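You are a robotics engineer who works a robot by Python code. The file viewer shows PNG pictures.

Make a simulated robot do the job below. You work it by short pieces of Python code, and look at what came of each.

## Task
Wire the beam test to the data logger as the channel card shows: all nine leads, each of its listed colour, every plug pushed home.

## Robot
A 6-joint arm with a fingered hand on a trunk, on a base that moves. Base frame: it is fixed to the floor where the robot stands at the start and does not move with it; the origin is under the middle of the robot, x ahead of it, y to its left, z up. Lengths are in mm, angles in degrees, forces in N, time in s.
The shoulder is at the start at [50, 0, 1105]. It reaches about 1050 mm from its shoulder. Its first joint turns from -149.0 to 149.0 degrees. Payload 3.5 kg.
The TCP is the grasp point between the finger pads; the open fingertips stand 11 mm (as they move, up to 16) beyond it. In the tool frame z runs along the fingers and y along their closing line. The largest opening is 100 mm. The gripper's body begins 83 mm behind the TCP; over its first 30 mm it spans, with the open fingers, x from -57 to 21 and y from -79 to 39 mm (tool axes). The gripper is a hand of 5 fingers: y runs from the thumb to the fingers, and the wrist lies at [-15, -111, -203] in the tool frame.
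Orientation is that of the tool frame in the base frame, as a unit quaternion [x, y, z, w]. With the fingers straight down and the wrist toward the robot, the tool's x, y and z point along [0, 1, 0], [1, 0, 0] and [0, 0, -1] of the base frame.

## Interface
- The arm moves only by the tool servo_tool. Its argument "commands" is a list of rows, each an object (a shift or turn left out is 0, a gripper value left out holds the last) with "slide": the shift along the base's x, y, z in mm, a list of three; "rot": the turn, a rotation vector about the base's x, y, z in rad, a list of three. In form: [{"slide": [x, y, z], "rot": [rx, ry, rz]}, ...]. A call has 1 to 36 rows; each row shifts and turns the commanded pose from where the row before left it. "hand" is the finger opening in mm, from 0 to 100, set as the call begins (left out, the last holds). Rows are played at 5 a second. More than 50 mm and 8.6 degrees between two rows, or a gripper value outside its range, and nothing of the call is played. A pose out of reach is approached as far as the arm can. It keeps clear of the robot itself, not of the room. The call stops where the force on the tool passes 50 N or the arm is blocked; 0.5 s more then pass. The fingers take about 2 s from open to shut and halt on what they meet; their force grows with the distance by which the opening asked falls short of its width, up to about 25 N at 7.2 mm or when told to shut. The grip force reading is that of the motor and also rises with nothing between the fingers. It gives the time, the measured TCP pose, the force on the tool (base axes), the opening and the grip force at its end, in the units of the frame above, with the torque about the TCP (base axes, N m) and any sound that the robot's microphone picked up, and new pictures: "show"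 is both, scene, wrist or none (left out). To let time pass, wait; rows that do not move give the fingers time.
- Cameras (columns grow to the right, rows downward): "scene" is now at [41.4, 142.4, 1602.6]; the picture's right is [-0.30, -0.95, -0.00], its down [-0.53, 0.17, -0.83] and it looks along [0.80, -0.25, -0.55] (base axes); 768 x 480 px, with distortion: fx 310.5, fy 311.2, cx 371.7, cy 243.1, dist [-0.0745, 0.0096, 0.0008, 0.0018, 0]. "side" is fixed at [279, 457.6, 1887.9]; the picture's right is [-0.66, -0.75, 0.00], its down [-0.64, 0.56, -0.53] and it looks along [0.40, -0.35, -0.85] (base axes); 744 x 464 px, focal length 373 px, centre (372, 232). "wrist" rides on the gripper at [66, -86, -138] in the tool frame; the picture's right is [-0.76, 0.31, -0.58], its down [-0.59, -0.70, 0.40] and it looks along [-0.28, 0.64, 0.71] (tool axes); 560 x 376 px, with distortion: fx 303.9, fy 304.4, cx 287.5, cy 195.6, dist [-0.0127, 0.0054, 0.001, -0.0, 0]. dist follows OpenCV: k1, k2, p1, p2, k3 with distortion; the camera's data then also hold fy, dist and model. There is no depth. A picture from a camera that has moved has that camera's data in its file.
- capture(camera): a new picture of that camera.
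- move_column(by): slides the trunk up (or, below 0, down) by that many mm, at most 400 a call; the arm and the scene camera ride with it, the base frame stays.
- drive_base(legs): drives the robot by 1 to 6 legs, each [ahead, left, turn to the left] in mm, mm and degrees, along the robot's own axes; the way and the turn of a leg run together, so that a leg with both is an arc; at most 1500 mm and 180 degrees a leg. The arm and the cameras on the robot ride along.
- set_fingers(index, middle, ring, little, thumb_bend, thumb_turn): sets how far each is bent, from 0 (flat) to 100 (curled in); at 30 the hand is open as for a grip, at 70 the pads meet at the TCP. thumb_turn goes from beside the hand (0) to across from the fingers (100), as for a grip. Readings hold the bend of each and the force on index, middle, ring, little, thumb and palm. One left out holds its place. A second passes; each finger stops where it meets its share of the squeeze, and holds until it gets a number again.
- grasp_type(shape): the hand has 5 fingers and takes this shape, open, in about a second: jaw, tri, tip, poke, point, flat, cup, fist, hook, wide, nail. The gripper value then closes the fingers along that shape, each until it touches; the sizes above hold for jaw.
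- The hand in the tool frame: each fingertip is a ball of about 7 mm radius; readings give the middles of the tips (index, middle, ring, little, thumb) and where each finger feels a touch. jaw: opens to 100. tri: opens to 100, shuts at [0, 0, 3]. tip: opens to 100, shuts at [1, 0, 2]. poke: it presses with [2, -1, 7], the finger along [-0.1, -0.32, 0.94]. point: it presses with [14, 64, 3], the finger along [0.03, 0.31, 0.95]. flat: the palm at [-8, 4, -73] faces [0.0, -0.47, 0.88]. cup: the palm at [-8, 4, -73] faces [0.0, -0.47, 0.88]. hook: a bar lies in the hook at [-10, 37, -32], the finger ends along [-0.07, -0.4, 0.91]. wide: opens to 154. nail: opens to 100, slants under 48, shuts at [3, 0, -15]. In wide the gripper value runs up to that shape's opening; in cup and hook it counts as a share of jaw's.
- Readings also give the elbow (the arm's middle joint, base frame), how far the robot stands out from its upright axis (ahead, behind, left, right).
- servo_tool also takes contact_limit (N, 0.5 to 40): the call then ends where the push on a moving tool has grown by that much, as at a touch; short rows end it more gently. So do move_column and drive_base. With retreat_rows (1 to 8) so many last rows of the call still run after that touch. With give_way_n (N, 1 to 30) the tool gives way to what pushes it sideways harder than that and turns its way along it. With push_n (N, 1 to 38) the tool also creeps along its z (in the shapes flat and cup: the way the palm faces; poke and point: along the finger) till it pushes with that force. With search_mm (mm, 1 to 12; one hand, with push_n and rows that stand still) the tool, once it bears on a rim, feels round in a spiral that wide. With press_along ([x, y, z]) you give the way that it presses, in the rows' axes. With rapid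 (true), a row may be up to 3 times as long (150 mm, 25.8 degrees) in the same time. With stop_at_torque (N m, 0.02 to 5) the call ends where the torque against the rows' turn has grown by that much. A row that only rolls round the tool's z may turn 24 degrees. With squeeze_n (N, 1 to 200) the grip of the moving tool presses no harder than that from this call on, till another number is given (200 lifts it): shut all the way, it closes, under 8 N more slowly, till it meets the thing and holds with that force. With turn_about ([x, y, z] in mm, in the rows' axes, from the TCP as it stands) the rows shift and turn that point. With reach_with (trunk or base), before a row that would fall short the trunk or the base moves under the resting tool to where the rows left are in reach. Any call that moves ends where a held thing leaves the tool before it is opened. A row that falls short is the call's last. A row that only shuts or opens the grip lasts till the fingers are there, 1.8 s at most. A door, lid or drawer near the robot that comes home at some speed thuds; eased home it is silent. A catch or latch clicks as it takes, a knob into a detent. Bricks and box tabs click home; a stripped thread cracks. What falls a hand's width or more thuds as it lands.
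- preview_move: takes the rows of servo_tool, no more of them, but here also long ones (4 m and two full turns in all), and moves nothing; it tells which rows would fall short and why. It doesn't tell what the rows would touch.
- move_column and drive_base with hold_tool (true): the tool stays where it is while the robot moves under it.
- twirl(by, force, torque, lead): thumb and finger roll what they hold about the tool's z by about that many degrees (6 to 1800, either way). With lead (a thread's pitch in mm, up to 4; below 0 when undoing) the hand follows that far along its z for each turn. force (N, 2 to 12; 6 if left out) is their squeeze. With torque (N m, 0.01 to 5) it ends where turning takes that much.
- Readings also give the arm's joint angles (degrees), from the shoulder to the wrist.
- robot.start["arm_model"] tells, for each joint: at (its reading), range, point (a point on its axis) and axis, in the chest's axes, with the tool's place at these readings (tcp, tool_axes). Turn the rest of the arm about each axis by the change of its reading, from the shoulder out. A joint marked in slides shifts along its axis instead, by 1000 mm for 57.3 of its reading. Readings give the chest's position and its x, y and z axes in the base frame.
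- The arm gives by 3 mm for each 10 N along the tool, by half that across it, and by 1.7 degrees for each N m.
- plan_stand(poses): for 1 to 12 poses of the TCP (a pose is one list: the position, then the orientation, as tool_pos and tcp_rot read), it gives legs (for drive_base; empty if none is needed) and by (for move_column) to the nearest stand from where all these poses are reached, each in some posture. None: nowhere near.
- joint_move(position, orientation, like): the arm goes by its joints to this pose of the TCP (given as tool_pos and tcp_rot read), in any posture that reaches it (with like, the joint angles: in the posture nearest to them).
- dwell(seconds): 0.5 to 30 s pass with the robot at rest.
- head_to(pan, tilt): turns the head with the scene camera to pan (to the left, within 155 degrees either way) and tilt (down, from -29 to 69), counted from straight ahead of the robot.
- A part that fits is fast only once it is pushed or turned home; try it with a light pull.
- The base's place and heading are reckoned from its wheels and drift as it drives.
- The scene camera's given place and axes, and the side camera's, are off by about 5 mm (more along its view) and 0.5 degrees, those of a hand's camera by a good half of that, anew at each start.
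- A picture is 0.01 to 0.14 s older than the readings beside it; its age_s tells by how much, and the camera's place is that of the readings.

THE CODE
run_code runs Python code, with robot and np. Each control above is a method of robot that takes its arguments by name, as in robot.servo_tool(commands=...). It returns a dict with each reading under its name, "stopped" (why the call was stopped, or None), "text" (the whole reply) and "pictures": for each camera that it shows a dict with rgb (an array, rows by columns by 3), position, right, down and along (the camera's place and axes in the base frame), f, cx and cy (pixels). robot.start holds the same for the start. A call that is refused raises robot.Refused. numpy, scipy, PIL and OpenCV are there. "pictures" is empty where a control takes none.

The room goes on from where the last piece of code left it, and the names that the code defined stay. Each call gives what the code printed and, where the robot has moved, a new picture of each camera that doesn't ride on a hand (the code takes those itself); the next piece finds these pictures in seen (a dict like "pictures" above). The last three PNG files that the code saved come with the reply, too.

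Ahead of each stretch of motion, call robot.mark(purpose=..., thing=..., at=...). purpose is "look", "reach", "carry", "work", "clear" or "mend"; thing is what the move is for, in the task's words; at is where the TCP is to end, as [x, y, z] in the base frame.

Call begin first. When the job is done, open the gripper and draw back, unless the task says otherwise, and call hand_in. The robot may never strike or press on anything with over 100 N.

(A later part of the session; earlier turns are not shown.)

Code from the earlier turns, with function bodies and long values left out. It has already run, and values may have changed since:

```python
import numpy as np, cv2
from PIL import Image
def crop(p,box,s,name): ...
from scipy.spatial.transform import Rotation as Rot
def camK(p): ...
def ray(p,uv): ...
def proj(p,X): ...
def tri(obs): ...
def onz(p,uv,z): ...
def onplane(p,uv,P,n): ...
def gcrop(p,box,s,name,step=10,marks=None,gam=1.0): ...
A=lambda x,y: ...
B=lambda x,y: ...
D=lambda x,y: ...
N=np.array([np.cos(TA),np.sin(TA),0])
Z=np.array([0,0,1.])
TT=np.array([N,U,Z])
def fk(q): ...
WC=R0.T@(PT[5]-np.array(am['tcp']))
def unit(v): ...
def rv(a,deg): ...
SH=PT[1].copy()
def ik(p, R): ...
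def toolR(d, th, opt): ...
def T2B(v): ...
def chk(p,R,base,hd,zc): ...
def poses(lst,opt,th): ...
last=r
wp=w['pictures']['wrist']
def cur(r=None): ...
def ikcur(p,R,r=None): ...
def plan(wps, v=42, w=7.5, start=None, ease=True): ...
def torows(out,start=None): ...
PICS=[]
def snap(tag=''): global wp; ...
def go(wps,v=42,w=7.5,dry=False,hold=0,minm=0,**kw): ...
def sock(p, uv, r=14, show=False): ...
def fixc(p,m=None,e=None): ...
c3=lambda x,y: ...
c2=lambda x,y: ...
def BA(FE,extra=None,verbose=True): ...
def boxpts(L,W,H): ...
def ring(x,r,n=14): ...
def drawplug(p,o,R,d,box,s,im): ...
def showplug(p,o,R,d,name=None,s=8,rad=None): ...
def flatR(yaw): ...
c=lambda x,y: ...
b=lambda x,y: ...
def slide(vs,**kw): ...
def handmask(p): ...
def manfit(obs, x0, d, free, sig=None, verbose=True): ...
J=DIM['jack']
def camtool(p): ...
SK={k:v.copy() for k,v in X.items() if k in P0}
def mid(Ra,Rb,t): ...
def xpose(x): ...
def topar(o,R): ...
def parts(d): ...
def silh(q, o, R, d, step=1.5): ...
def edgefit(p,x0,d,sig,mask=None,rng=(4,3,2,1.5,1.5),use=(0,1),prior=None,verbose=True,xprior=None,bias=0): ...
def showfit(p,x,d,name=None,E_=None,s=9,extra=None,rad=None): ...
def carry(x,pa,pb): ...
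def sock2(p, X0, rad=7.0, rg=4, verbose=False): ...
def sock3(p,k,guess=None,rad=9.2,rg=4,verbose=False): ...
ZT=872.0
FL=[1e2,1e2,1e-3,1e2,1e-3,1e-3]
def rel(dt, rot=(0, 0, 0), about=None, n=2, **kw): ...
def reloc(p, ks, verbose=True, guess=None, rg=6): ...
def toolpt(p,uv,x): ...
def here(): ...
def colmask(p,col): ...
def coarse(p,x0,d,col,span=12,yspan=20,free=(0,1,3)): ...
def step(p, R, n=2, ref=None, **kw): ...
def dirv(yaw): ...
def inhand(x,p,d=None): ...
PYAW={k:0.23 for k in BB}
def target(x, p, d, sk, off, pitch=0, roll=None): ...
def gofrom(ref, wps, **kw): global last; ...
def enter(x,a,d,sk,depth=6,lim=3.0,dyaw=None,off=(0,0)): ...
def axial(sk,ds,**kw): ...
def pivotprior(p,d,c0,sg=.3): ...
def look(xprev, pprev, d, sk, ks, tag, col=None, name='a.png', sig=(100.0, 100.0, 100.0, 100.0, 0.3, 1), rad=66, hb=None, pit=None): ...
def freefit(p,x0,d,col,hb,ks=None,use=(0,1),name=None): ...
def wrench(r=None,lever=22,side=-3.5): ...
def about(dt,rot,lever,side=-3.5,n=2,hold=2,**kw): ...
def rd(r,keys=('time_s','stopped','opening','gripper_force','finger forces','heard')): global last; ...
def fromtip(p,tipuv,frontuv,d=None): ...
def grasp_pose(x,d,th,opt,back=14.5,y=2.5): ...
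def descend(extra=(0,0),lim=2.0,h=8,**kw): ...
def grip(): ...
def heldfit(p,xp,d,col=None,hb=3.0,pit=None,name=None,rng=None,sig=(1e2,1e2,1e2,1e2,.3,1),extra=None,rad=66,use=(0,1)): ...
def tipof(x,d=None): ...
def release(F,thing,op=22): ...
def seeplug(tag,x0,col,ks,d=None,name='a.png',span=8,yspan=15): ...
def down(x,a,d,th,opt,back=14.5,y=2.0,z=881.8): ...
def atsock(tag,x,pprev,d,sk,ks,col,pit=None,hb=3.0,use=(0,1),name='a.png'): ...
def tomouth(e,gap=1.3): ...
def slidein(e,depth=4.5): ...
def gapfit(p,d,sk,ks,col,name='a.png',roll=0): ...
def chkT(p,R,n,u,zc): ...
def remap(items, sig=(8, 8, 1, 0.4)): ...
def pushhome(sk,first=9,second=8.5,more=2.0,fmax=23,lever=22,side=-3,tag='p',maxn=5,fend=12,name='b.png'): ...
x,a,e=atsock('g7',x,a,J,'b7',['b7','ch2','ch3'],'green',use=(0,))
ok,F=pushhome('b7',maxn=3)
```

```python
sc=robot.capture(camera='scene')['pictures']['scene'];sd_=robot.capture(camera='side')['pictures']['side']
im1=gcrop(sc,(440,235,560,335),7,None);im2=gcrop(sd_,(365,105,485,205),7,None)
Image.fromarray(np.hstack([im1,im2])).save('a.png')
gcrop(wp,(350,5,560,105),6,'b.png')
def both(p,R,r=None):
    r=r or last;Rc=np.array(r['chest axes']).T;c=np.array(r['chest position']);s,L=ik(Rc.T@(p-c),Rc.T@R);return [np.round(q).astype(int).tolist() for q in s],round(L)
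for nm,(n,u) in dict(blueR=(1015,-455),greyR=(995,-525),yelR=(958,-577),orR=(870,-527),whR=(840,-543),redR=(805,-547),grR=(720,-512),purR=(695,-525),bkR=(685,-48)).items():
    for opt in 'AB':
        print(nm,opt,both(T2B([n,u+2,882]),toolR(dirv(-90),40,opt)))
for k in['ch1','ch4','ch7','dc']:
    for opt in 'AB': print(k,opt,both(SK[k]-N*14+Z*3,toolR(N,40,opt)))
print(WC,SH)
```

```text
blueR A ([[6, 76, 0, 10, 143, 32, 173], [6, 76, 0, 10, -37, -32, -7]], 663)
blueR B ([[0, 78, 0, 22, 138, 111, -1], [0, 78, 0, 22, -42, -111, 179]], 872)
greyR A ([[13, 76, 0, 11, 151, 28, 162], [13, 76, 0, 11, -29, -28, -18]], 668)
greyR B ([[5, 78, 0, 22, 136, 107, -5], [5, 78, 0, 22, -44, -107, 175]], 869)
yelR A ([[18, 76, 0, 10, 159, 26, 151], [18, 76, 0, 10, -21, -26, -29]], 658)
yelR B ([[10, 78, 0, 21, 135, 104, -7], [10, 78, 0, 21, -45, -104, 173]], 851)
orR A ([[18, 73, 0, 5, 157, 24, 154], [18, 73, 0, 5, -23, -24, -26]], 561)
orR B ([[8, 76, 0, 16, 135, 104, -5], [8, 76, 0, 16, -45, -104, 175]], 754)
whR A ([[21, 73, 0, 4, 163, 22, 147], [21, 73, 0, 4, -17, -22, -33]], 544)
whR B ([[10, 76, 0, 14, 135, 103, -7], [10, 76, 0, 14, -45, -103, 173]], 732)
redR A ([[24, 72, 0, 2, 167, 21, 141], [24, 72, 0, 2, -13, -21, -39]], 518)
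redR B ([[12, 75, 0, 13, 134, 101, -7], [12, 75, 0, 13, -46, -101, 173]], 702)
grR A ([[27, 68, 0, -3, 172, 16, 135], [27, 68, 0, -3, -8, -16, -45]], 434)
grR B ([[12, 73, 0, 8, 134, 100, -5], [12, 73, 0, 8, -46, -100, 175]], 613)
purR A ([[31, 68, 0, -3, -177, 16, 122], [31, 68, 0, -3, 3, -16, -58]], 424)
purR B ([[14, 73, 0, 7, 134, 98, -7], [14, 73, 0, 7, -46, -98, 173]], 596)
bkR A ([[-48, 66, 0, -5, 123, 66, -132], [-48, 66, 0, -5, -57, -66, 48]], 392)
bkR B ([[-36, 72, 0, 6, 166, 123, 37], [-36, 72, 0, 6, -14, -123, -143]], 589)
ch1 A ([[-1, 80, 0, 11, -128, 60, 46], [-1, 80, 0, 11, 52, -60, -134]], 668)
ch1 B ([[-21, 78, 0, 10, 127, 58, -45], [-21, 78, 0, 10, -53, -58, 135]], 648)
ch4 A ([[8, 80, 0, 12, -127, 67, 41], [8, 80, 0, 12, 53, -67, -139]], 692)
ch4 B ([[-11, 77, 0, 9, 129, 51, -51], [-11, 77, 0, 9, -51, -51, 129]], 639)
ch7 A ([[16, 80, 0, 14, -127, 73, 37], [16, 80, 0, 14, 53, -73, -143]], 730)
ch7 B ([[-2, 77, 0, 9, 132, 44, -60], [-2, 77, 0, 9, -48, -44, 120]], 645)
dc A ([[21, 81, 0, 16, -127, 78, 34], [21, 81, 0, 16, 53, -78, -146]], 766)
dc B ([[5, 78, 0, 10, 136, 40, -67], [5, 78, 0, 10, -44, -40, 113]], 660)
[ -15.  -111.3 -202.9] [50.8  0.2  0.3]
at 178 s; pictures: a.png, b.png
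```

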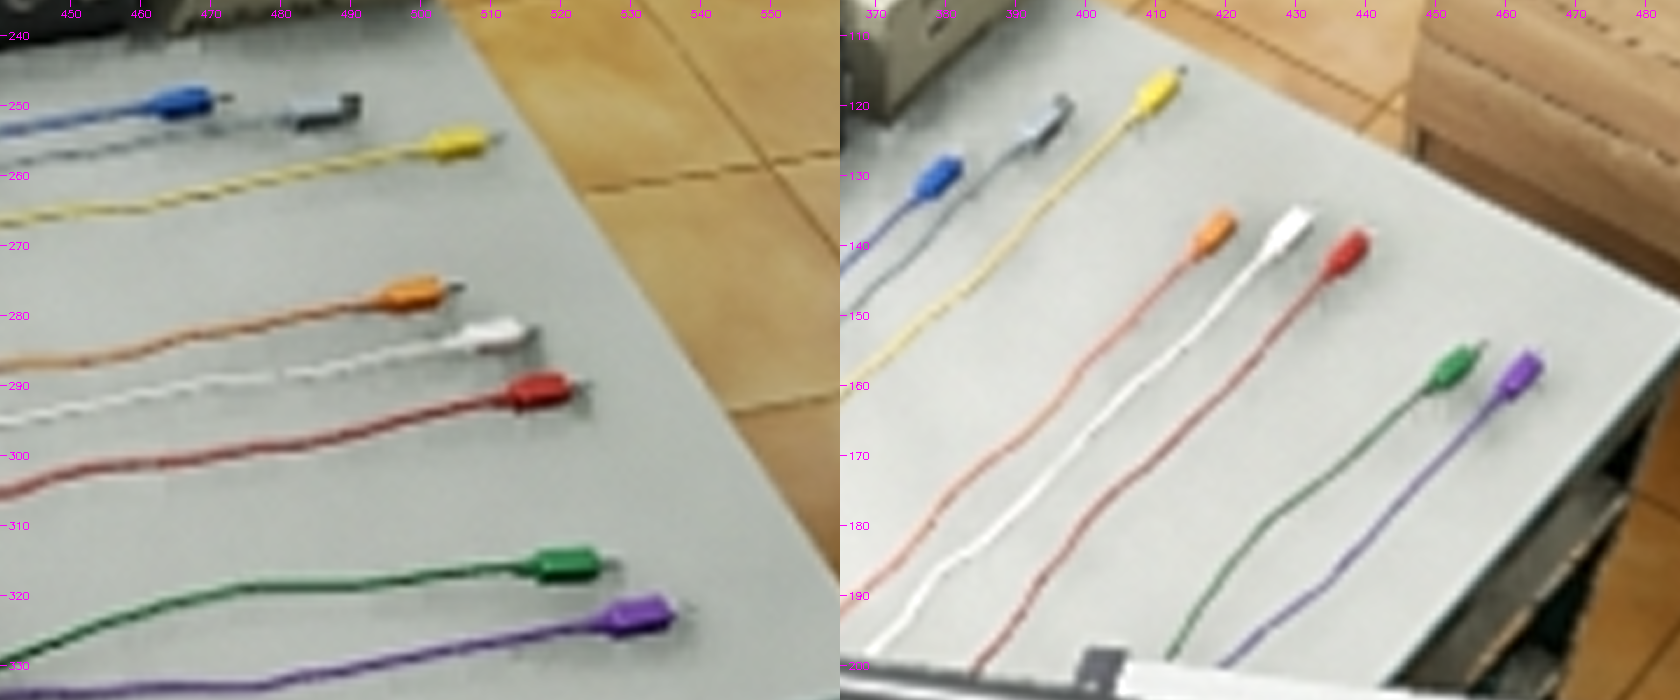

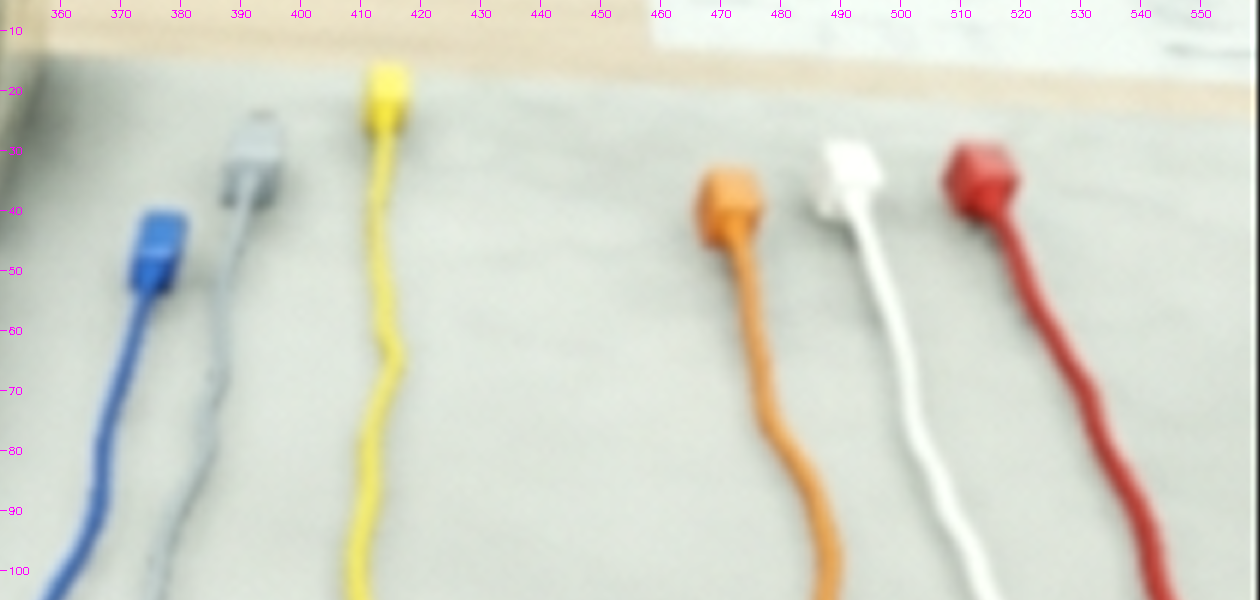

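```python
wq=reloc(wp,['ch2','ch3','ch4','ch5'])
zc=ZT+5.65
for nm,w_,s_,d_ in [('blue',(376.5,46),(466,249.7),(379,130.3)),('grey',(392,32),(485.5,251),(393.5,123)),('yel',(414.5,20.5),(505.5,255.5),(410.5,118)),('or',(471.5,39),(499,277),(418.5,138)),('wh',(492,34.5),(510.5,282.5),(429,137.5)),('red',(513.5,34),(517,290.7),(437.2,141)),('gr',None,(521,315.6),(452.7,157.2)),('pur',None,(531.3,322.8),(462.3,158.3))]:
    print(nm,None if w_ is None else TT@onz(fixc(wq),w_,zc),TT@onz(sc,s_,zc),TT@onz(sd_,d_,zc))
print('blue dir',TT@onz(sc,(473,248.8),zc),TT@onz(sc,(460,250.6),zc),TT@onz(sd_,(381.2,128.2),zc),TT@onz(sd_,(375.5,134),zc))
for uv in[(389,46),(388,55),(386.7,70),(385,85)]: print('greycable',TT@onz(fixc(wq),uv,ZT+2))
# card bottom corner, logger top front edge
print('card',TT@onz(fixc(wq),(248,107),955),TT@onz(fixc(wq),(260,118),955))
HS=[((1,18,3),7),((0,-14,3),7),((4,34,-18),10),((10,28,-62),14),((-11,5,-25),9),((-27,3,-28),9),((-42,0,-38),9),((-11,26,-65),14),((-28,24,-67),14),((-44,20,-72),14),((0,-30,-20),10),((4,-45,-55),16),((0,-45,-100),26),((-30,-20,-100),28),((-15,-111,-203),45),((-15,-80,-160),42),((66,-86,-138),26)]
def clearance(p,R):
    out=[]
    for i,(c,r_) in enumerate(HS):
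        n,u,z=TT@(p+R@np.array(c,float));ds={}
        def box(lo,hi): v=np.maximum(np.maximum(np.array(lo)-[n,u,z],[n,u,z]-np.array(hi)),0);return np.linalg.norm(v)-r_
        ds['base']=box([1042,-85,800],[1200,425,956]);ds['beam']=box([1085,-100,800],[1180,440,1040]);ds['log']=box([1066,-457,800],[1200,-120,955]);ds['hub']=box([1058,-637,800],[1200,-473,958])
        t=np.clip(((n-1076)*71+(z-955)*219)/(71**2+219**2),0,1);ds['card']=np.linalg.norm([n-1076-71*t,z-955-219*t,max(0,u+125,-443-u)])-r_
        if i>1: ds['table']=z-ZT-r_
        k=min(ds,key=ds.get);out.append((round(float(ds[k]),1),k,i))
    return min(out)
def dry(wps,**kw):
    out=plan(wps,kw.get('v',42),kw.get('w',7.5));print(len(out),[clearance(p,R) for p,R in out]);print([np.round(ikcur(p,R)[1][4:]).astype(int).tolist() for p,R in out[::3]+out[-1:]],'margin',round(min(ikcur(p,R)[0] for p,R in out)))
    print(robot.preview_move(commands=torows(out))['text'][:400])
print(robot.start['arm_model'])
```

```text
reloc ['ch2', 'ch3', 'ch4', 'ch5'] shift [-0.7  1.5 -0.7] rot [0.0, 0.02, -0.06] res [-0.0, 0.1, -0.1, 0.1, 0.1, -0.1, 0.1, 0.0]
blue [1010.4 -467.9  877.6] [1006.5 -457.4  877.6] [1015.3 -475.   877.6]
grey [ 990.8 -533.1  877.6] [ 986.8 -525.2  877.6] [ 995.7 -542.3  877.6]
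yel [ 955.4 -597.8  877.6] [ 952.3 -587.2  877.6] [ 960.  -606.9  877.6]
or [ 868.2 -524.2  877.6] [ 865.8 -517.2  877.6] [ 872.2 -535.2  877.7]
wh [ 835.3 -550.   877.6] [ 836.6 -544.4  877.7] [ 842.5 -562.2  877.6]
red [ 802.8 -558.2  877.6] [ 801.6 -549.   877.6] [ 807.9 -565.9  877.6]
gr None [ 713.6 -514.   877.6] [ 718.3 -531.8  877.6]
pur None [ 684.4 -532.1  877.6] [ 688.  -548.9  877.6]
blue dir [1005.9 -484.6  877.6] [1006.3 -434.1  877.6] [1015.7 -489.4  877.6] [1013.4 -450.8  877.6]
greycable [ 991.6 -481.4  874. ]
greycable [ 990.7 -446.2  874. ]
greycable [ 988.9 -394.7  874. ]
greycable [ 987.8 -350.2  874. ]
card [1082.1 -133.5  955. ] [1068.6 -122.   955. ]
{'at': [36.95, 117.0, 0.0, 12.05, 21.25, -86.22, -32.47], 'range': [[-147.0, 147.0], [38.0, 138.0], [0.0, 0.0], [0.0, 19.0], [-164.0, 164.0], [-115.0, 115.0], [-172.0, 172.0]], 'point': [[50.7, 0.2, -129.7], [50.8, 0.2, 0.3], [307.3, -192.6, 163.6], [471.3, -315.9, 268.0], [471.3, -315.9, 268.0], [542.5, -369.4, 313.3], [581.6, -369.5, 261.4]], 'axis': [[-0.0007, -0.0002, -1.0], [-0.6011, -0.7992, 0.0006], [0.0, 0.0, 0.0], [0.7124, -0.5355, 0.4536], [0.7124, -0.5355, 0.4536], [-0.4289, -0.8438, -0.3225], [0.6012, -0.0002, -0.7991]], 'slides': [False, False, False, True, False, False, False], 'tcp': [653.6, -354.5, 110.3], 'tool_axes': [[0.0, 1.0, -0.0003], [1.0, 0.0, -0.0008], [-0.0008, -0.0003, -1.0]]}
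at 178 s; pictures: none, as the robot has not moved
```

```python
release(F,'green lead, left plug')
a=snap('g8');gapfit(a,J,'b7',['ch2','ch3'],'green')
THA=43
xb=np.r_[1010.5,-467-13,ZT+5.65,-89,0,0]
pg,Rg=grasp_pose(xb,J,THA,'A',back=15.5,y=-2.5);pg[2]=902
p0,R_0=cur()
wps=[(p0+T2B([-10,0,26]),R_0),(T2B([992,-200,975]),mid(R_0,Rg,.5)),(T2B([1003,-420,945]),mid(R_0,Rg,.95)),(pg,Rg)]
dry(wps)
```

```text
time_s:178.9 | opening:29.4 | gripper_force:0.1 | finger forces:[0.0, 0.1, 0.1, 0.0, 0.1, 0.0]
   table [1025.9  -40.1  919.1] F [ 0.6 -0.2  0.5] M [0.003, -0.041, 0.0]
reloc ['ch2', 'ch3'] shift [ 0.8  1.6 -0.4] rot [0.01, -0.01, 0.01] res [-0.1, 0.1, 0.1, -0.1]
g8 fit [1042.   -44.1  917.6    0.8   -0.5    1.9] sd [0.2 0.2 0.2 1.1 1.4 3.5] n 31 med|e| 0.2 mean -0.15
   gap b7 0.7 side 0.4
18 [(15.7, 'base', 0), (20.7, 'base', 0), (24.5, 'base', 0), (28.8, 'base', 0), (40.0, 'base', 0), (50.6, 'base', 1), (58.2, 'log', 0), (58.4, 'log', 0), (57.7, 'log', 0), (56.1, 'log', 0), (52.4, 'log', 2), (46.8, 'log', 2), (40.0, 'log', 2), (32.5, 'log', 2), (25.0, 'log', 2), (19.1, 'log', 2), (13.0, 'log', 2), (9.6, 'log', 2)]
[[-53, -68, 141], [-54, -67, 117], [-53, -60, 89], [-51, -52, 61], [-46, -44, 31], [-39, -36, -1], [-39, -31, -8]] margin 31
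every row is in reach
fingertips at the last pose, as now bent (base frame): [[1100.0, -269.0, 899.0], [1064.0, -256.0, 933.0], [1061.0, -262.0, 949.0], [1062.0, -263.0, 962.0], [1061.0, -276.0, 899.0]]
at 179 s; pictures: scene, side, a.png
```

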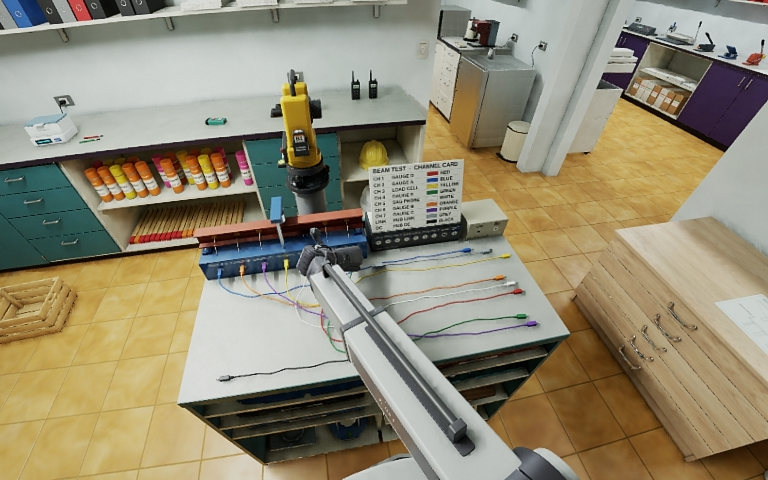

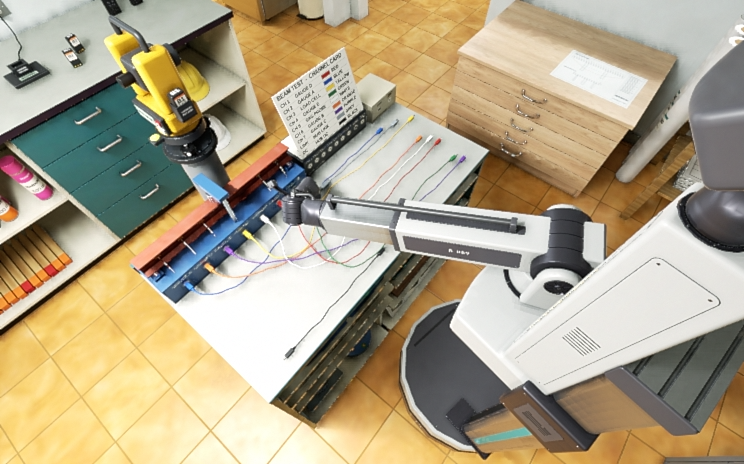

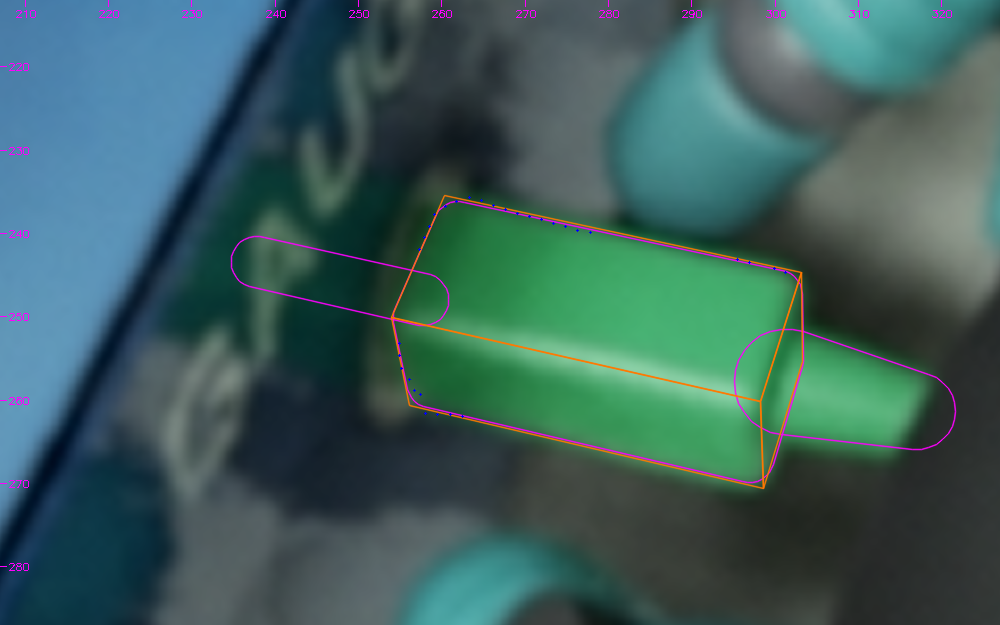

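```python
robot.mark(purpose='reach',thing='blue lead, right plug',at=list(pg))
pm=T2B([1000,-340,957]);Rm=mid(R_0,Rg,.72)
go([(p0+T2B([-10,0,26]),R_0),(T2B([992,-180,972]),mid(R_0,Rg,.42)),(pm,Rm)])
m1=snap('m1');gcrop(m1,(0,0,560,376),2.4,'b.png',step=20,marks=proj(fixc(m1),list(SK.values())))
go([(T2B([1005,-440,935]),mid(R_0,Rg,.97)),(pg,Rg)],hand=15,contact_limit=None) if False else go([(T2B([1005,-440,935]),mid(R_0,Rg,.97)),(pg,Rg)],hand=15)
a=snap('br1');gcrop(a,(0,0,560,376),2.4,'a.png',step=20,marks=proj(fixc(a),list(SK.values())));print(last['fingertips'])
```

```text
time_s:182.2 | opening:22.2 | gripper_force:0.1 | finger forces:[0.1, 0.0, 0.0, 0.0, 0.0, 0.1]
   table [ 999.4 -340.7  959.2] err [-0.6 -0.7  2.2] [ 0.4 -0.  -0. ] F [ 0.2  0.7 -0.1]
time_s:184.5 | opening:21.5 | gripper_force:0.0 | finger forces:[0.0, 0.1, 0.0, 0.1, 0.0, 0.0]
   table [1012.7 -461.8  897.6] err [ 0.   0.6 -4.4] [-0.3 -0.2 -0.3] F [ 0.1  0.2 -0.5]
[[0.7, 15.4, 3.2], [-8.9, -11.5, -31.1], [-22.8, -16.8, -41.5], [-32.3, -15.6, -48.3], [-0.1, -15.5, 3.3]]
at 185 s; pictures: scene, side, b.png, a.png
```

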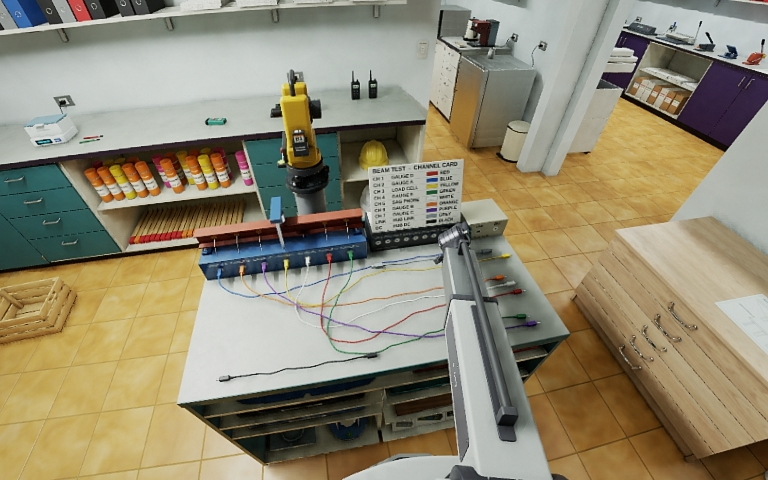

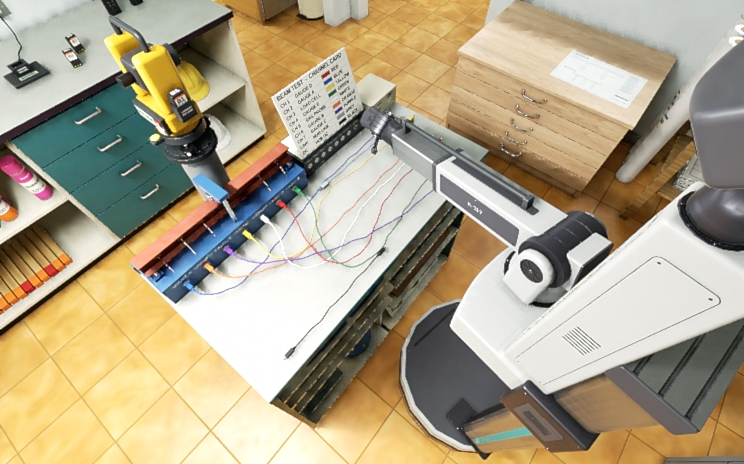

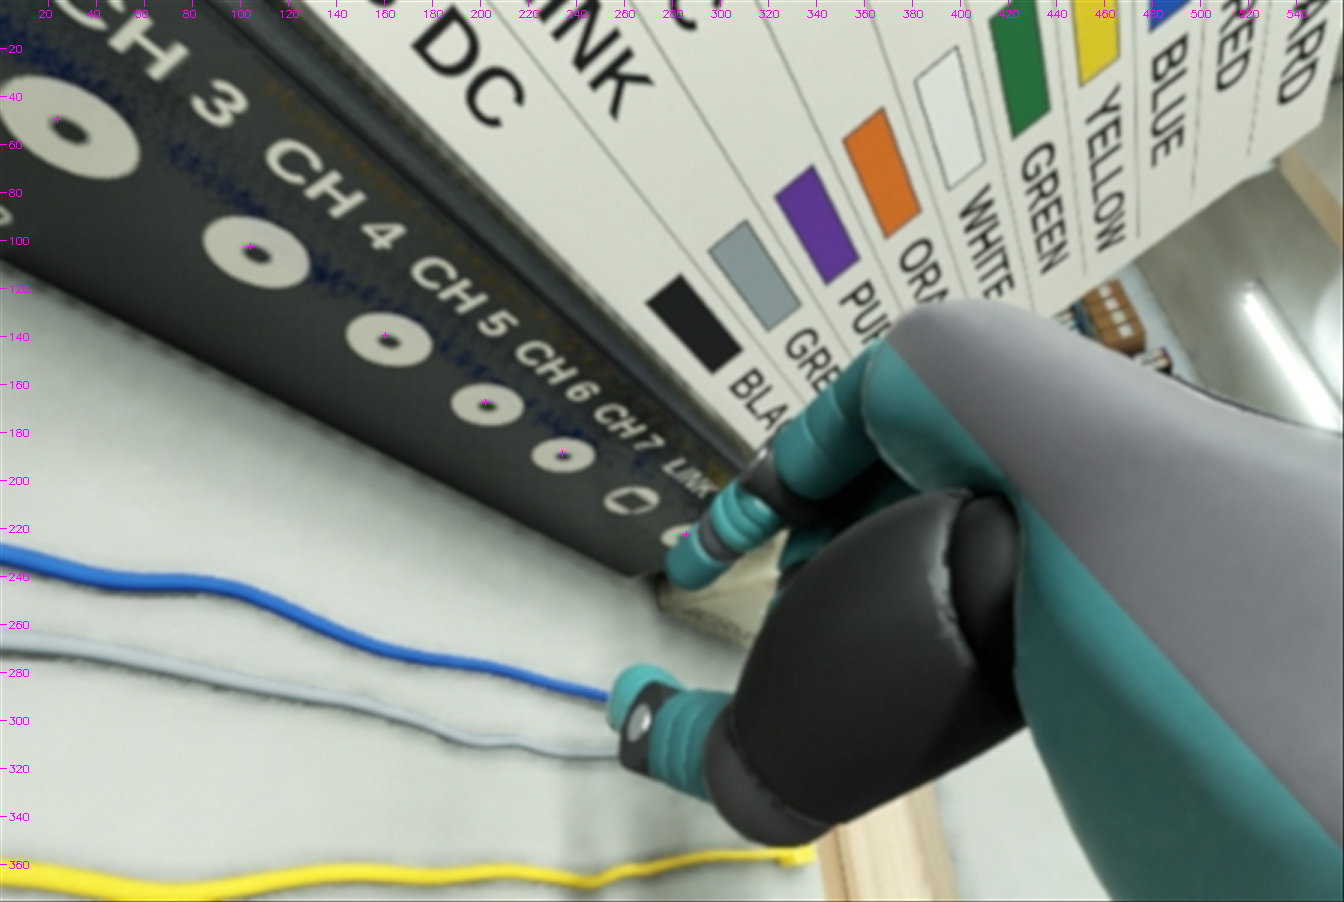

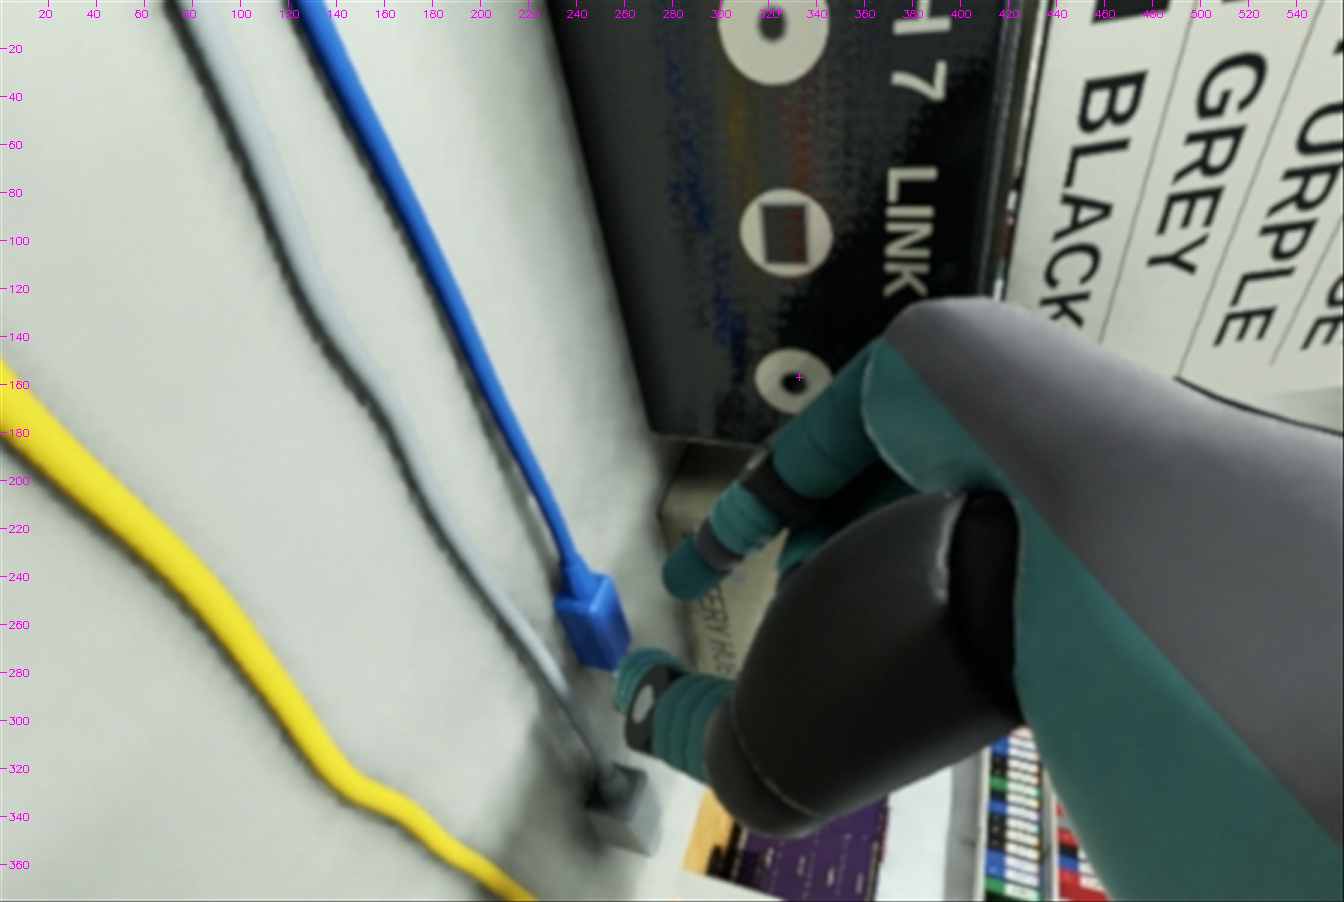

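```python
SK['link']=T2B([1066.5,-391,917.2])
q1=reloc(m1,['ch3','ch4','ch5','ch6','ch7'])
a0=a
for p_,nm in((m1,'m1'),(a0,'br1')):
    for k in['ch7','link','dc']:
        print(nm,k,sock3(p_,k,rg=6,verbose=True))
a=reloc(a0,['ch7','dc'])
for q_,p_ in((q1,m1),(a,a0)):
    print('link',TT@onplane(fixc(q_),sock3(q_,'link',rg=5),SK['link'],dirv(PYAW['link'])))
im=gcrop(a,(300,70,355,125),10,None);im2=gcrop(m1,(240,185,295,240),10,None);Image.fromarray(np.hstack([im,im2])).save('b.png')
x=coarse(a,xb,J,'blue',span=8,yspan=12)
x,E_=edgefit(a,x,J,FL,rng=(2,1.5,1.5),use=(0,2));showfit(a,x,J,'a.png',E_,rad=60);inhand(x,a)
for uv in[(229,282),(222,268),(235,295)]: print(TT@onz(fixc(a),uv,ZT+2))
print(last['chest position'])
```

```text
reloc ['ch3', 'ch4', 'ch5', 'ch6', 'ch7'] shift [-0.8  2.4  1.1] rot [-0.06, -0.01, 0.04] res [-0.0, 0.1, -0.0, -0.1, -0.0, 0.0, 0.0, -0.0, 0.1, -0.0]
  sock [0.45, 1.05] r 9.18 b 0.57 n 48 med 0.06
m1 ch7 [234.7 189.7]
  sock [-0.17, 0.73] r 8.63 b 1.0 n 47 med 0.09
m1 link [263.  208.5]
  sock [0.34, 0.63] r 9.33 b 0.61 n 23 med 0.06
m1 dc [286.1 223.3]
  sock [-2.6, 5.8] r 9.36 b 0.32 n 28 med 0.05
br1 ch7 [321.9   9.9]
  sock [-2.3, 3.05] r 9.49 b 0.11 n 48 med 0.09
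br1 link [327.1  97.6]
  sock [-1.97, 2.03] r 9.2 b 0.7 n 33 med 0.05
br1 dc [330.8 159.3]
reloc ['ch7', 'dc'] shift [-0.7  2.2  1.4] rot [-0.0, -0.02, 0.01] res [-0.0, -0.0, 0.0, 0.0]
link [1066.5 -390.8  917. ]
link [1066.5 -390.8  917.2]
br1 fit [1010.5 -477.6  877.7  -91.2    0.     0. ] sd [0.1 0.2 0.  0.4 0.  0. ] n 56 med|e| 0.29 mean -0.29
   centre in tool [12.7 -1.7 19.4] tcp [1012.4 -460.3  900.5]
[ 993.9 -463.9  874. ]
[ 994.2 -450.2  874. ]
[ 993.2 -477.5  874. ]
[260.1, -89.3, 1205.5]
at 185 s; pictures: b.png, a.png
```

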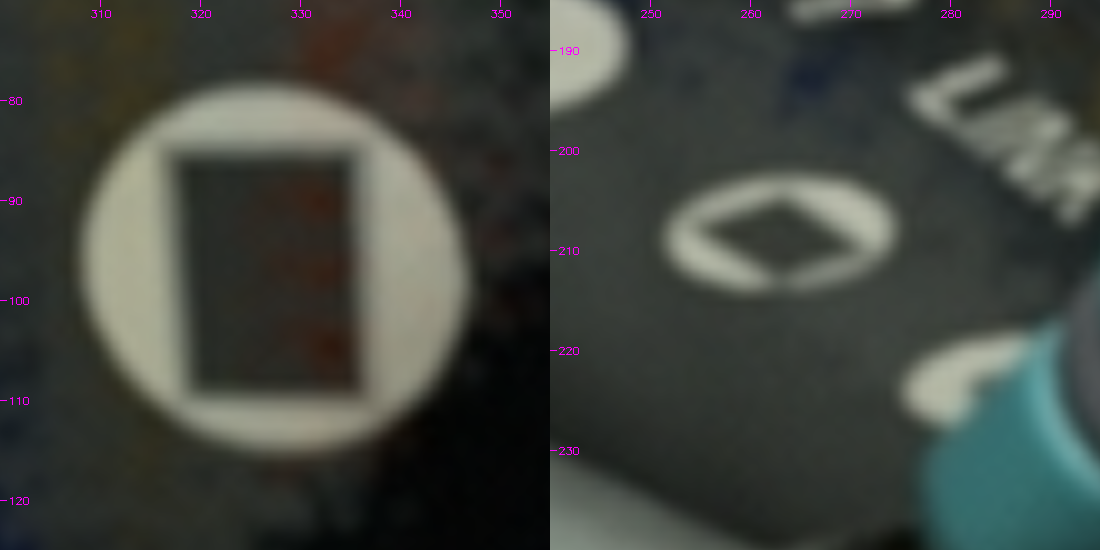

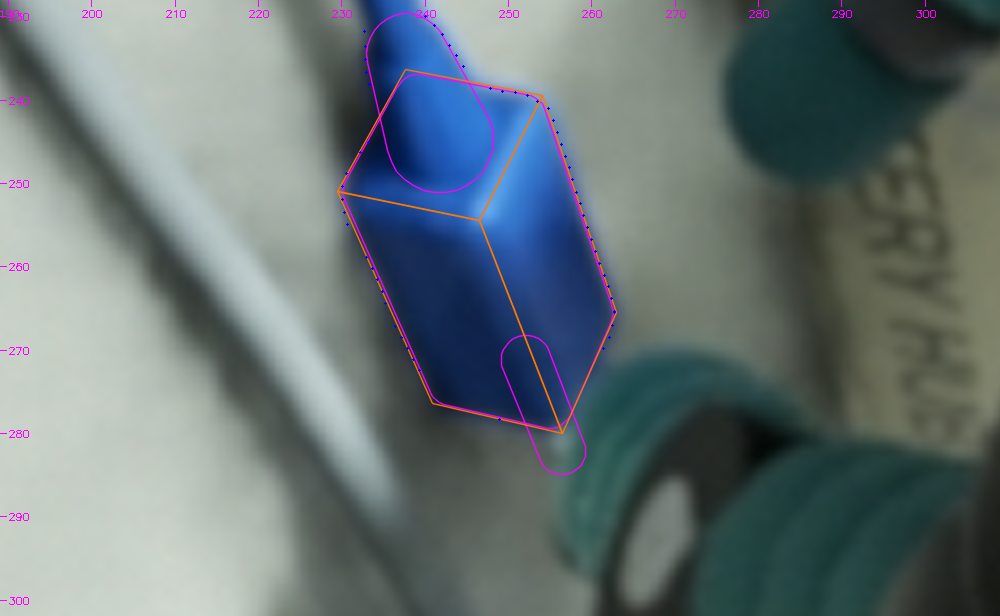

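```python
SK['link']=T2B([1066.5,-390.8,917.2])
print(last['bend'])
tp,tR=camtool(a)
for uv in[(317,196),(311,191),(300,210),(365,142)]:
    print(uv,tR.T@(onplane(fixc(a),uv,tp+tR[:,0]*7,tR[:,0])-tp))
pg,Rg=grasp_pose(x,J,THA,'A',back=16,y=-1.0);pg[2]=882.2
dd=TT@(pg-tp);w_=Rot.from_matrix(Rg@tR.T).as_rotvec();print(dd,np.degrees(w_))
rows=[([dd[0]/2,dd[1]/2,-3],.5),([dd[0]/2,dd[1]/2,-4],.5),([0,0,dd[2]+7+4.5],0),([3,0,-1],0),([2,0,-2],0),([0,0,-1.5],0)]
r=robot.servo_tool(commands=[{'slide':[float(v) for v in T2B(s_)],'rot':[float(v) for v in w_*k]} for s_,k in rows],contact_limit=7);rd(r);print(here(),TT@np.array(r['force']),r['touch'])
a0=snap('br2');a=reloc(a0,['link','dc']);x=coarse(a,x+[3,0,0,0,0,0],J,'blue',span=4,yspan=10)
x,E_=edgefit(a,x,J,FL,rng=(2,1.5,1.5),use=(0,2));showfit(a,x,J,'a.png',E_,rad=70);inhand(x,a)
```

```text
[65.0, 91.0, 94.0, 96.0, 64.0, 100.0]
(317, 196) [  7.   30.5 -25.5]
(311, 191) [  7.   39.8 -16.4]
(300, 210) [  7.   26.6 -11.7]
(365, 142) [  7.   54.5 -56.1]
[ -0.5   0.7 -18.3] [ 0.3  0.1 -2.2]
time_s:188.3 | opening:21.6 | gripper_force:0.1 | finger forces:[0.0, 0.0, 0.0, 0.0, 1.1, 0.0]
[1018.  -461.   880.5] [-0.4  0.3  1.8] [None, None, None, None, [2.7, -16.6, 11.5]]
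reloc ['link'] shift [0.9 1.7 0.3] rot [0.0, -0.01, 0.02] res [0.0, -0.0]
br2 fit [1015.5 -472.   877.7  -92.1    0.     0. ] sd [0.2 0.4 0.  0.7 0.  0. ] n 27 med|e| 0.27 mean -0.05
   centre in tool [ 3.6 -1.3  3.6] tcp [1017.3 -459.1  882.7]
at 189 s; pictures: scene, side, a.png
```

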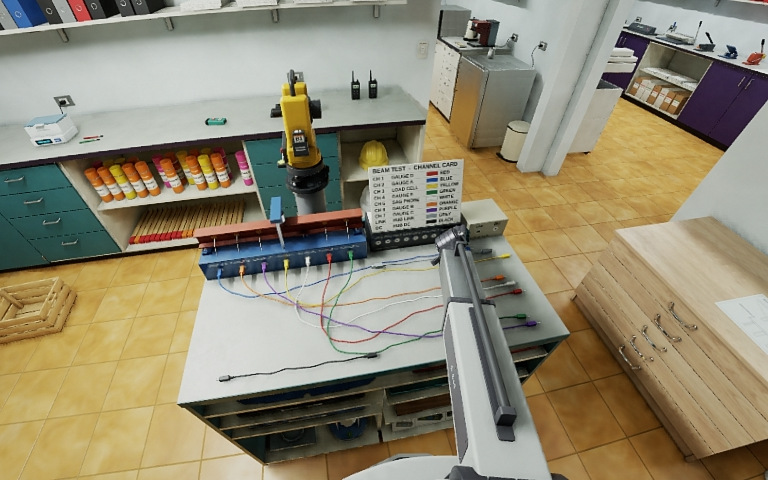

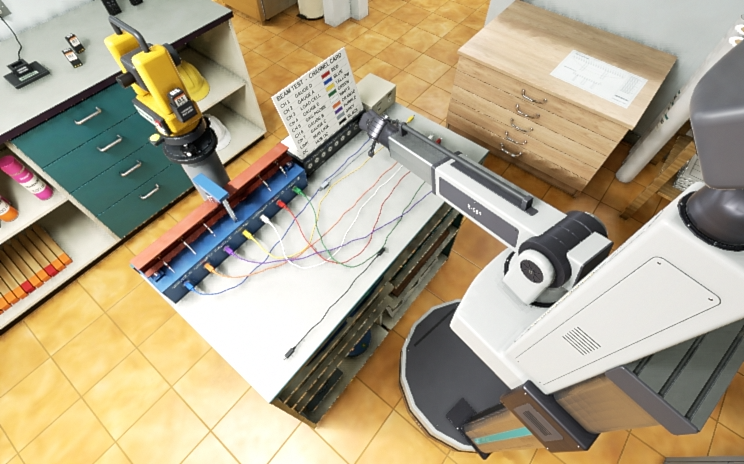

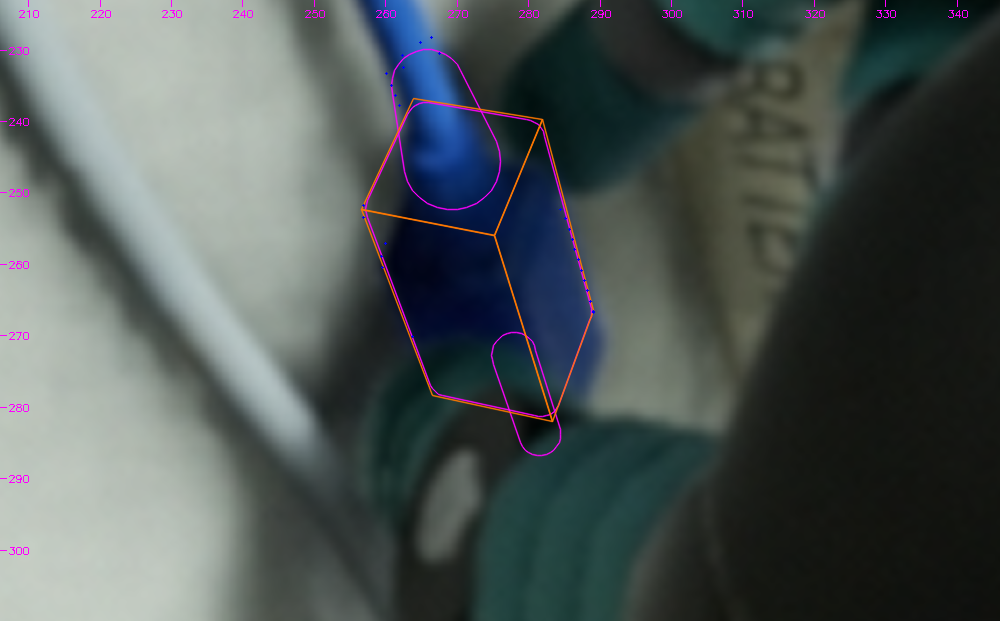

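```python
def bright(p,gam=.55):
    q=dict(p);q['rgb']=(255*(p['rgb']/255.)**gam).astype(np.uint8);return q
def tealmask(p):
    hsv=cv2.cvtColor(cv2.GaussianBlur(p['rgb'],(0,0),.7),cv2.COLOR_RGB2HSV).astype(int)
    m=((hsv[...,0]>=70)&(hsv[...,0]<=99)&(hsv[...,1]>70)).astype(np.uint8)
    m=cv2.morphologyEx(m,cv2.MORPH_OPEN,np.ones((3,3),np.uint8));return cv2.morphologyEx(m,cv2.MORPH_CLOSE,np.ones((5,5),np.uint8))
ab=bright(a)
x,E_=edgefit(ab,[1014.5,-477.6,877.65,-91.5,0,0],J,FL,rng=(3,2,1.5,1.5),use=(0,2),mask=tealmask(a));showfit(ab,x,J,'a.png',E_,rad=60);inhand(x,a)
```

```text
br2 fit [1015.6 -477.9  877.6  -90.8    0.    -0. ] sd [0.2 0.2 0.  0.6 0.  0. ] n 41 med|e| 0.14 mean 0.1
   centre in tool [-0.6 -1.5  7.5] tcp [1017.3 -459.1  882.7]
at 189 s; pictures: a.png
```

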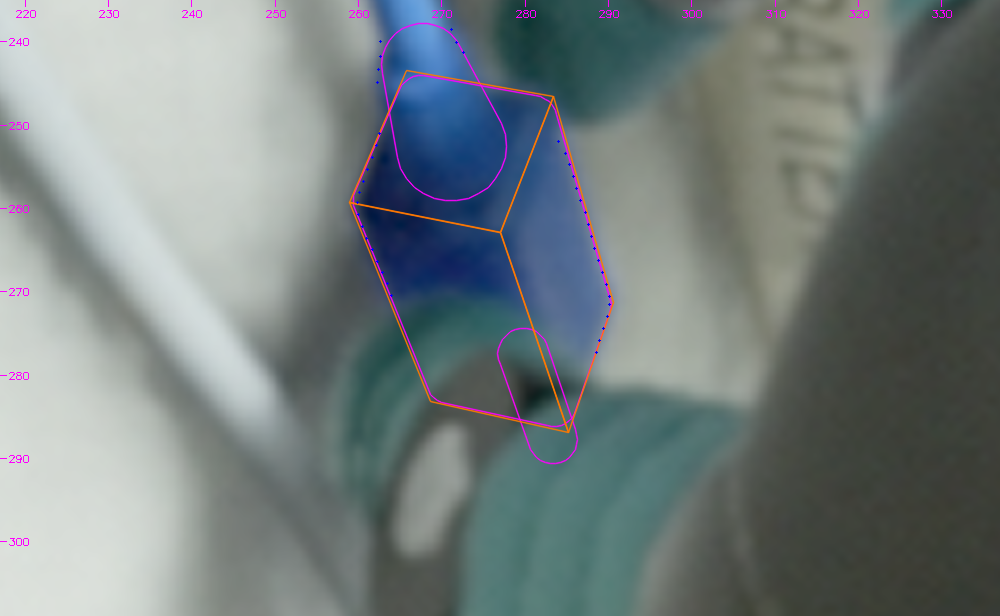

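```python
r=grip()
a0=snap('br3');a=reloc(a0,['link','dc']);ab=bright(a)
x0=x+[4.5,0,0,0,0,0]
x,E_=edgefit(ab,x0,J,(1e2,1e2,1.0,1e2,.3,2),rng=(4,3,2,1.5,1.5),use=(0,2),mask=tealmask(a));showfit(ab,x,J,'a.png',E_,rad=60);inhand(x,a);print(last['bend'],last['fingertips'])
```

```text
time_s:190.1 | opening:14.2 | gripper_force:11.1 | finger forces:[16.0, 0.0, 0.0, 0.1, 16.3, 0.1]
   table [1018.  -461.3  880. ] F [ 0.1 -0.7  0.2] M [0.01, -0.002, -0.01]
[1.0, 12.3, 3.1] [-1.5, -7.8, 2.3] [[0.7, 8.4, 3.1], None, None, None, [-0.6, -3.2, 2.9]]
reloc ['link'] shift [0.8 1.6 0.3] rot [0.0, -0.01, 0.02] res [0.0, -0.0]
br3 fit [1021.  -477.4  877.8  -88.5   -0.    -1.6] sd [0.7 1.2 0.5 0.6 0.3 1.7] n 32 med|e| 0.2 mean -0.07
   centre in tool [-0.4  3.3  6.6] tcp [1017.3 -459.3  882.4]
[66.0, 92.0, 95.0, 97.0, 69.0, 100.0] [[1.0, 12.3, 3.1], [-8.6, -12.5, -34.3], [-23.3, -17.7, -43.2], [-32.1, -17.6, -51.0], [-1.5, -7.8, 2.3]]
at 190 s; pictures: scene, side, a.png
```

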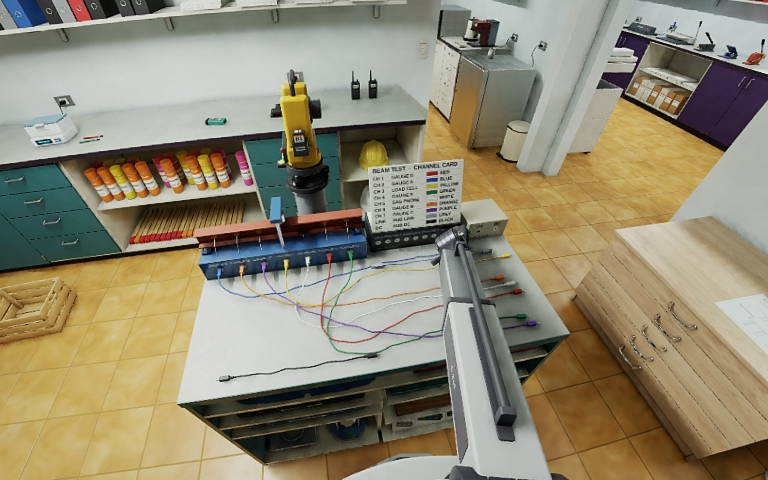

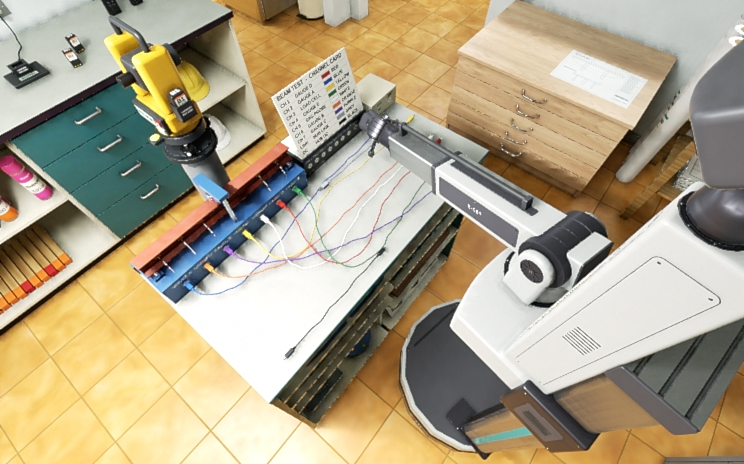

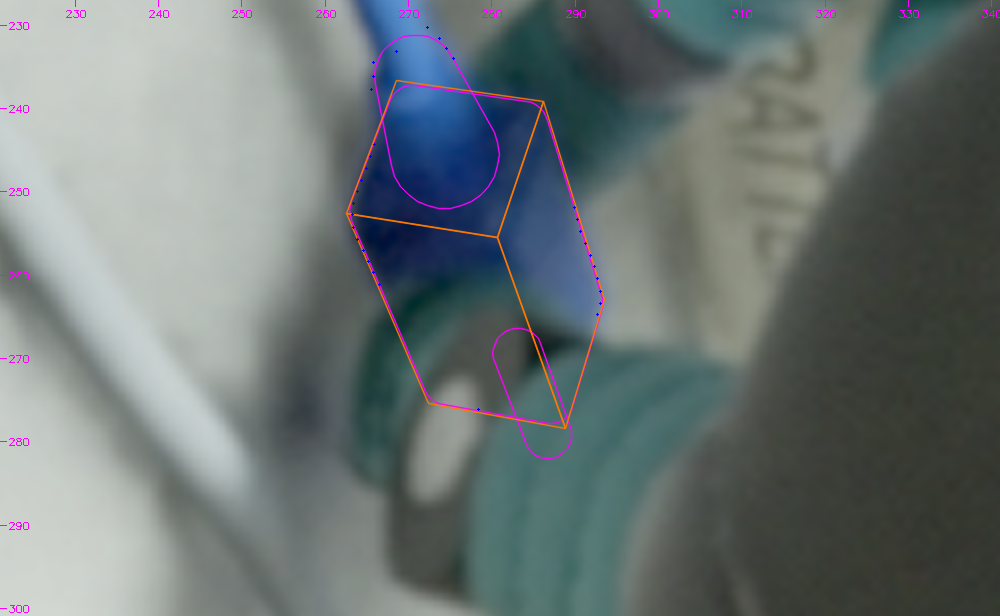

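```python
HS[2]=((7,31,-25),10);HS[3]=((8,42,-60),13)
xg,ag=x.copy(),a
pt,Rt_=target(x,a,J,'ch2',10,pitch=0,roll=0)
p0,R_0=camtool(a)
wps=[(p0+T2B([-1,6,22]),R_0),(T2B([1016,-330,925]),mid(R_0,Rt_,.45)),(pt+T2B([-8,-25,1]),mid(R_0,Rt_,.92)),(pt,Rt_)]
dry(wps);print(TT@pt)
robot.mark(purpose='carry',thing='blue lead, right plug',at=list(pt+N*24))
gofrom(a,wps)
a0=snap('br4');print(last['fingertips'],last['bend']);gcrop(bright(a0,.75),(0,0,560,376),2.4,'b.png',step=20,marks=proj(fixc(a0),list(SK.values())))
xc=carry(x,a,a0);showfit(bright(a0),xc,J,'a.png',rad=60,extra=[SK['ch2']]);
```

```text
14 [(-6.0, 'log', 3), (-0.3, 'log', 3), (6.5, 'log', 3), (14.1, 'log', 3), (21.9, 'log', 3), (26.8, 'log', 2), (28.6, 'log', 0), (30.0, 'log', 0), (31.5, 'log', 0), (33.0, 'log', 0), (34.6, 'log', 0), (36.0, 'log', 0), (34.5, 'log', 0), (30.6, 'log', 5)]
[[-41, -33, -4], [-11, -24, -43], [29, -27, -91], [50, -41, -121], [56, -56, -136], [57, -59, -138]] margin 34
every row is in reach
fingertips at the last pose, as now bent (base frame): [[1041.0, 18.0, 920.0], [1027.0, -10.0, 954.0], [1031.0, -16.0, 970.0], [1032.0, -15.0, 982.0], [1045.0, -3.0, 921.0]]
[1025.9 -184.8  921.7]
time_s:193.5 | opening:5.7 | gripper_force:11.0 | finger forces:[20.6, 0.1, 0.1, 0.1, 20.6, 0.1]
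   table [1025.7 -184.9  921.1] err [-0.2 -0.1 -0.6] [-0.4 -0.1 -0.2] F [-0.6  0.1 -0.5]
[[1.6, 12.3, 2.6], [-8.4, -15.7, -48.4], [-22.9, -20.6, -55.1], [-32.3, -16.7, -62.9], [-0.6, -7.5, 2.0]] [66.0, 100.0, 100.0, 100.0, 70.0, 100.0]
at 194 s; pictures: scene, side, b.png, a.png
```

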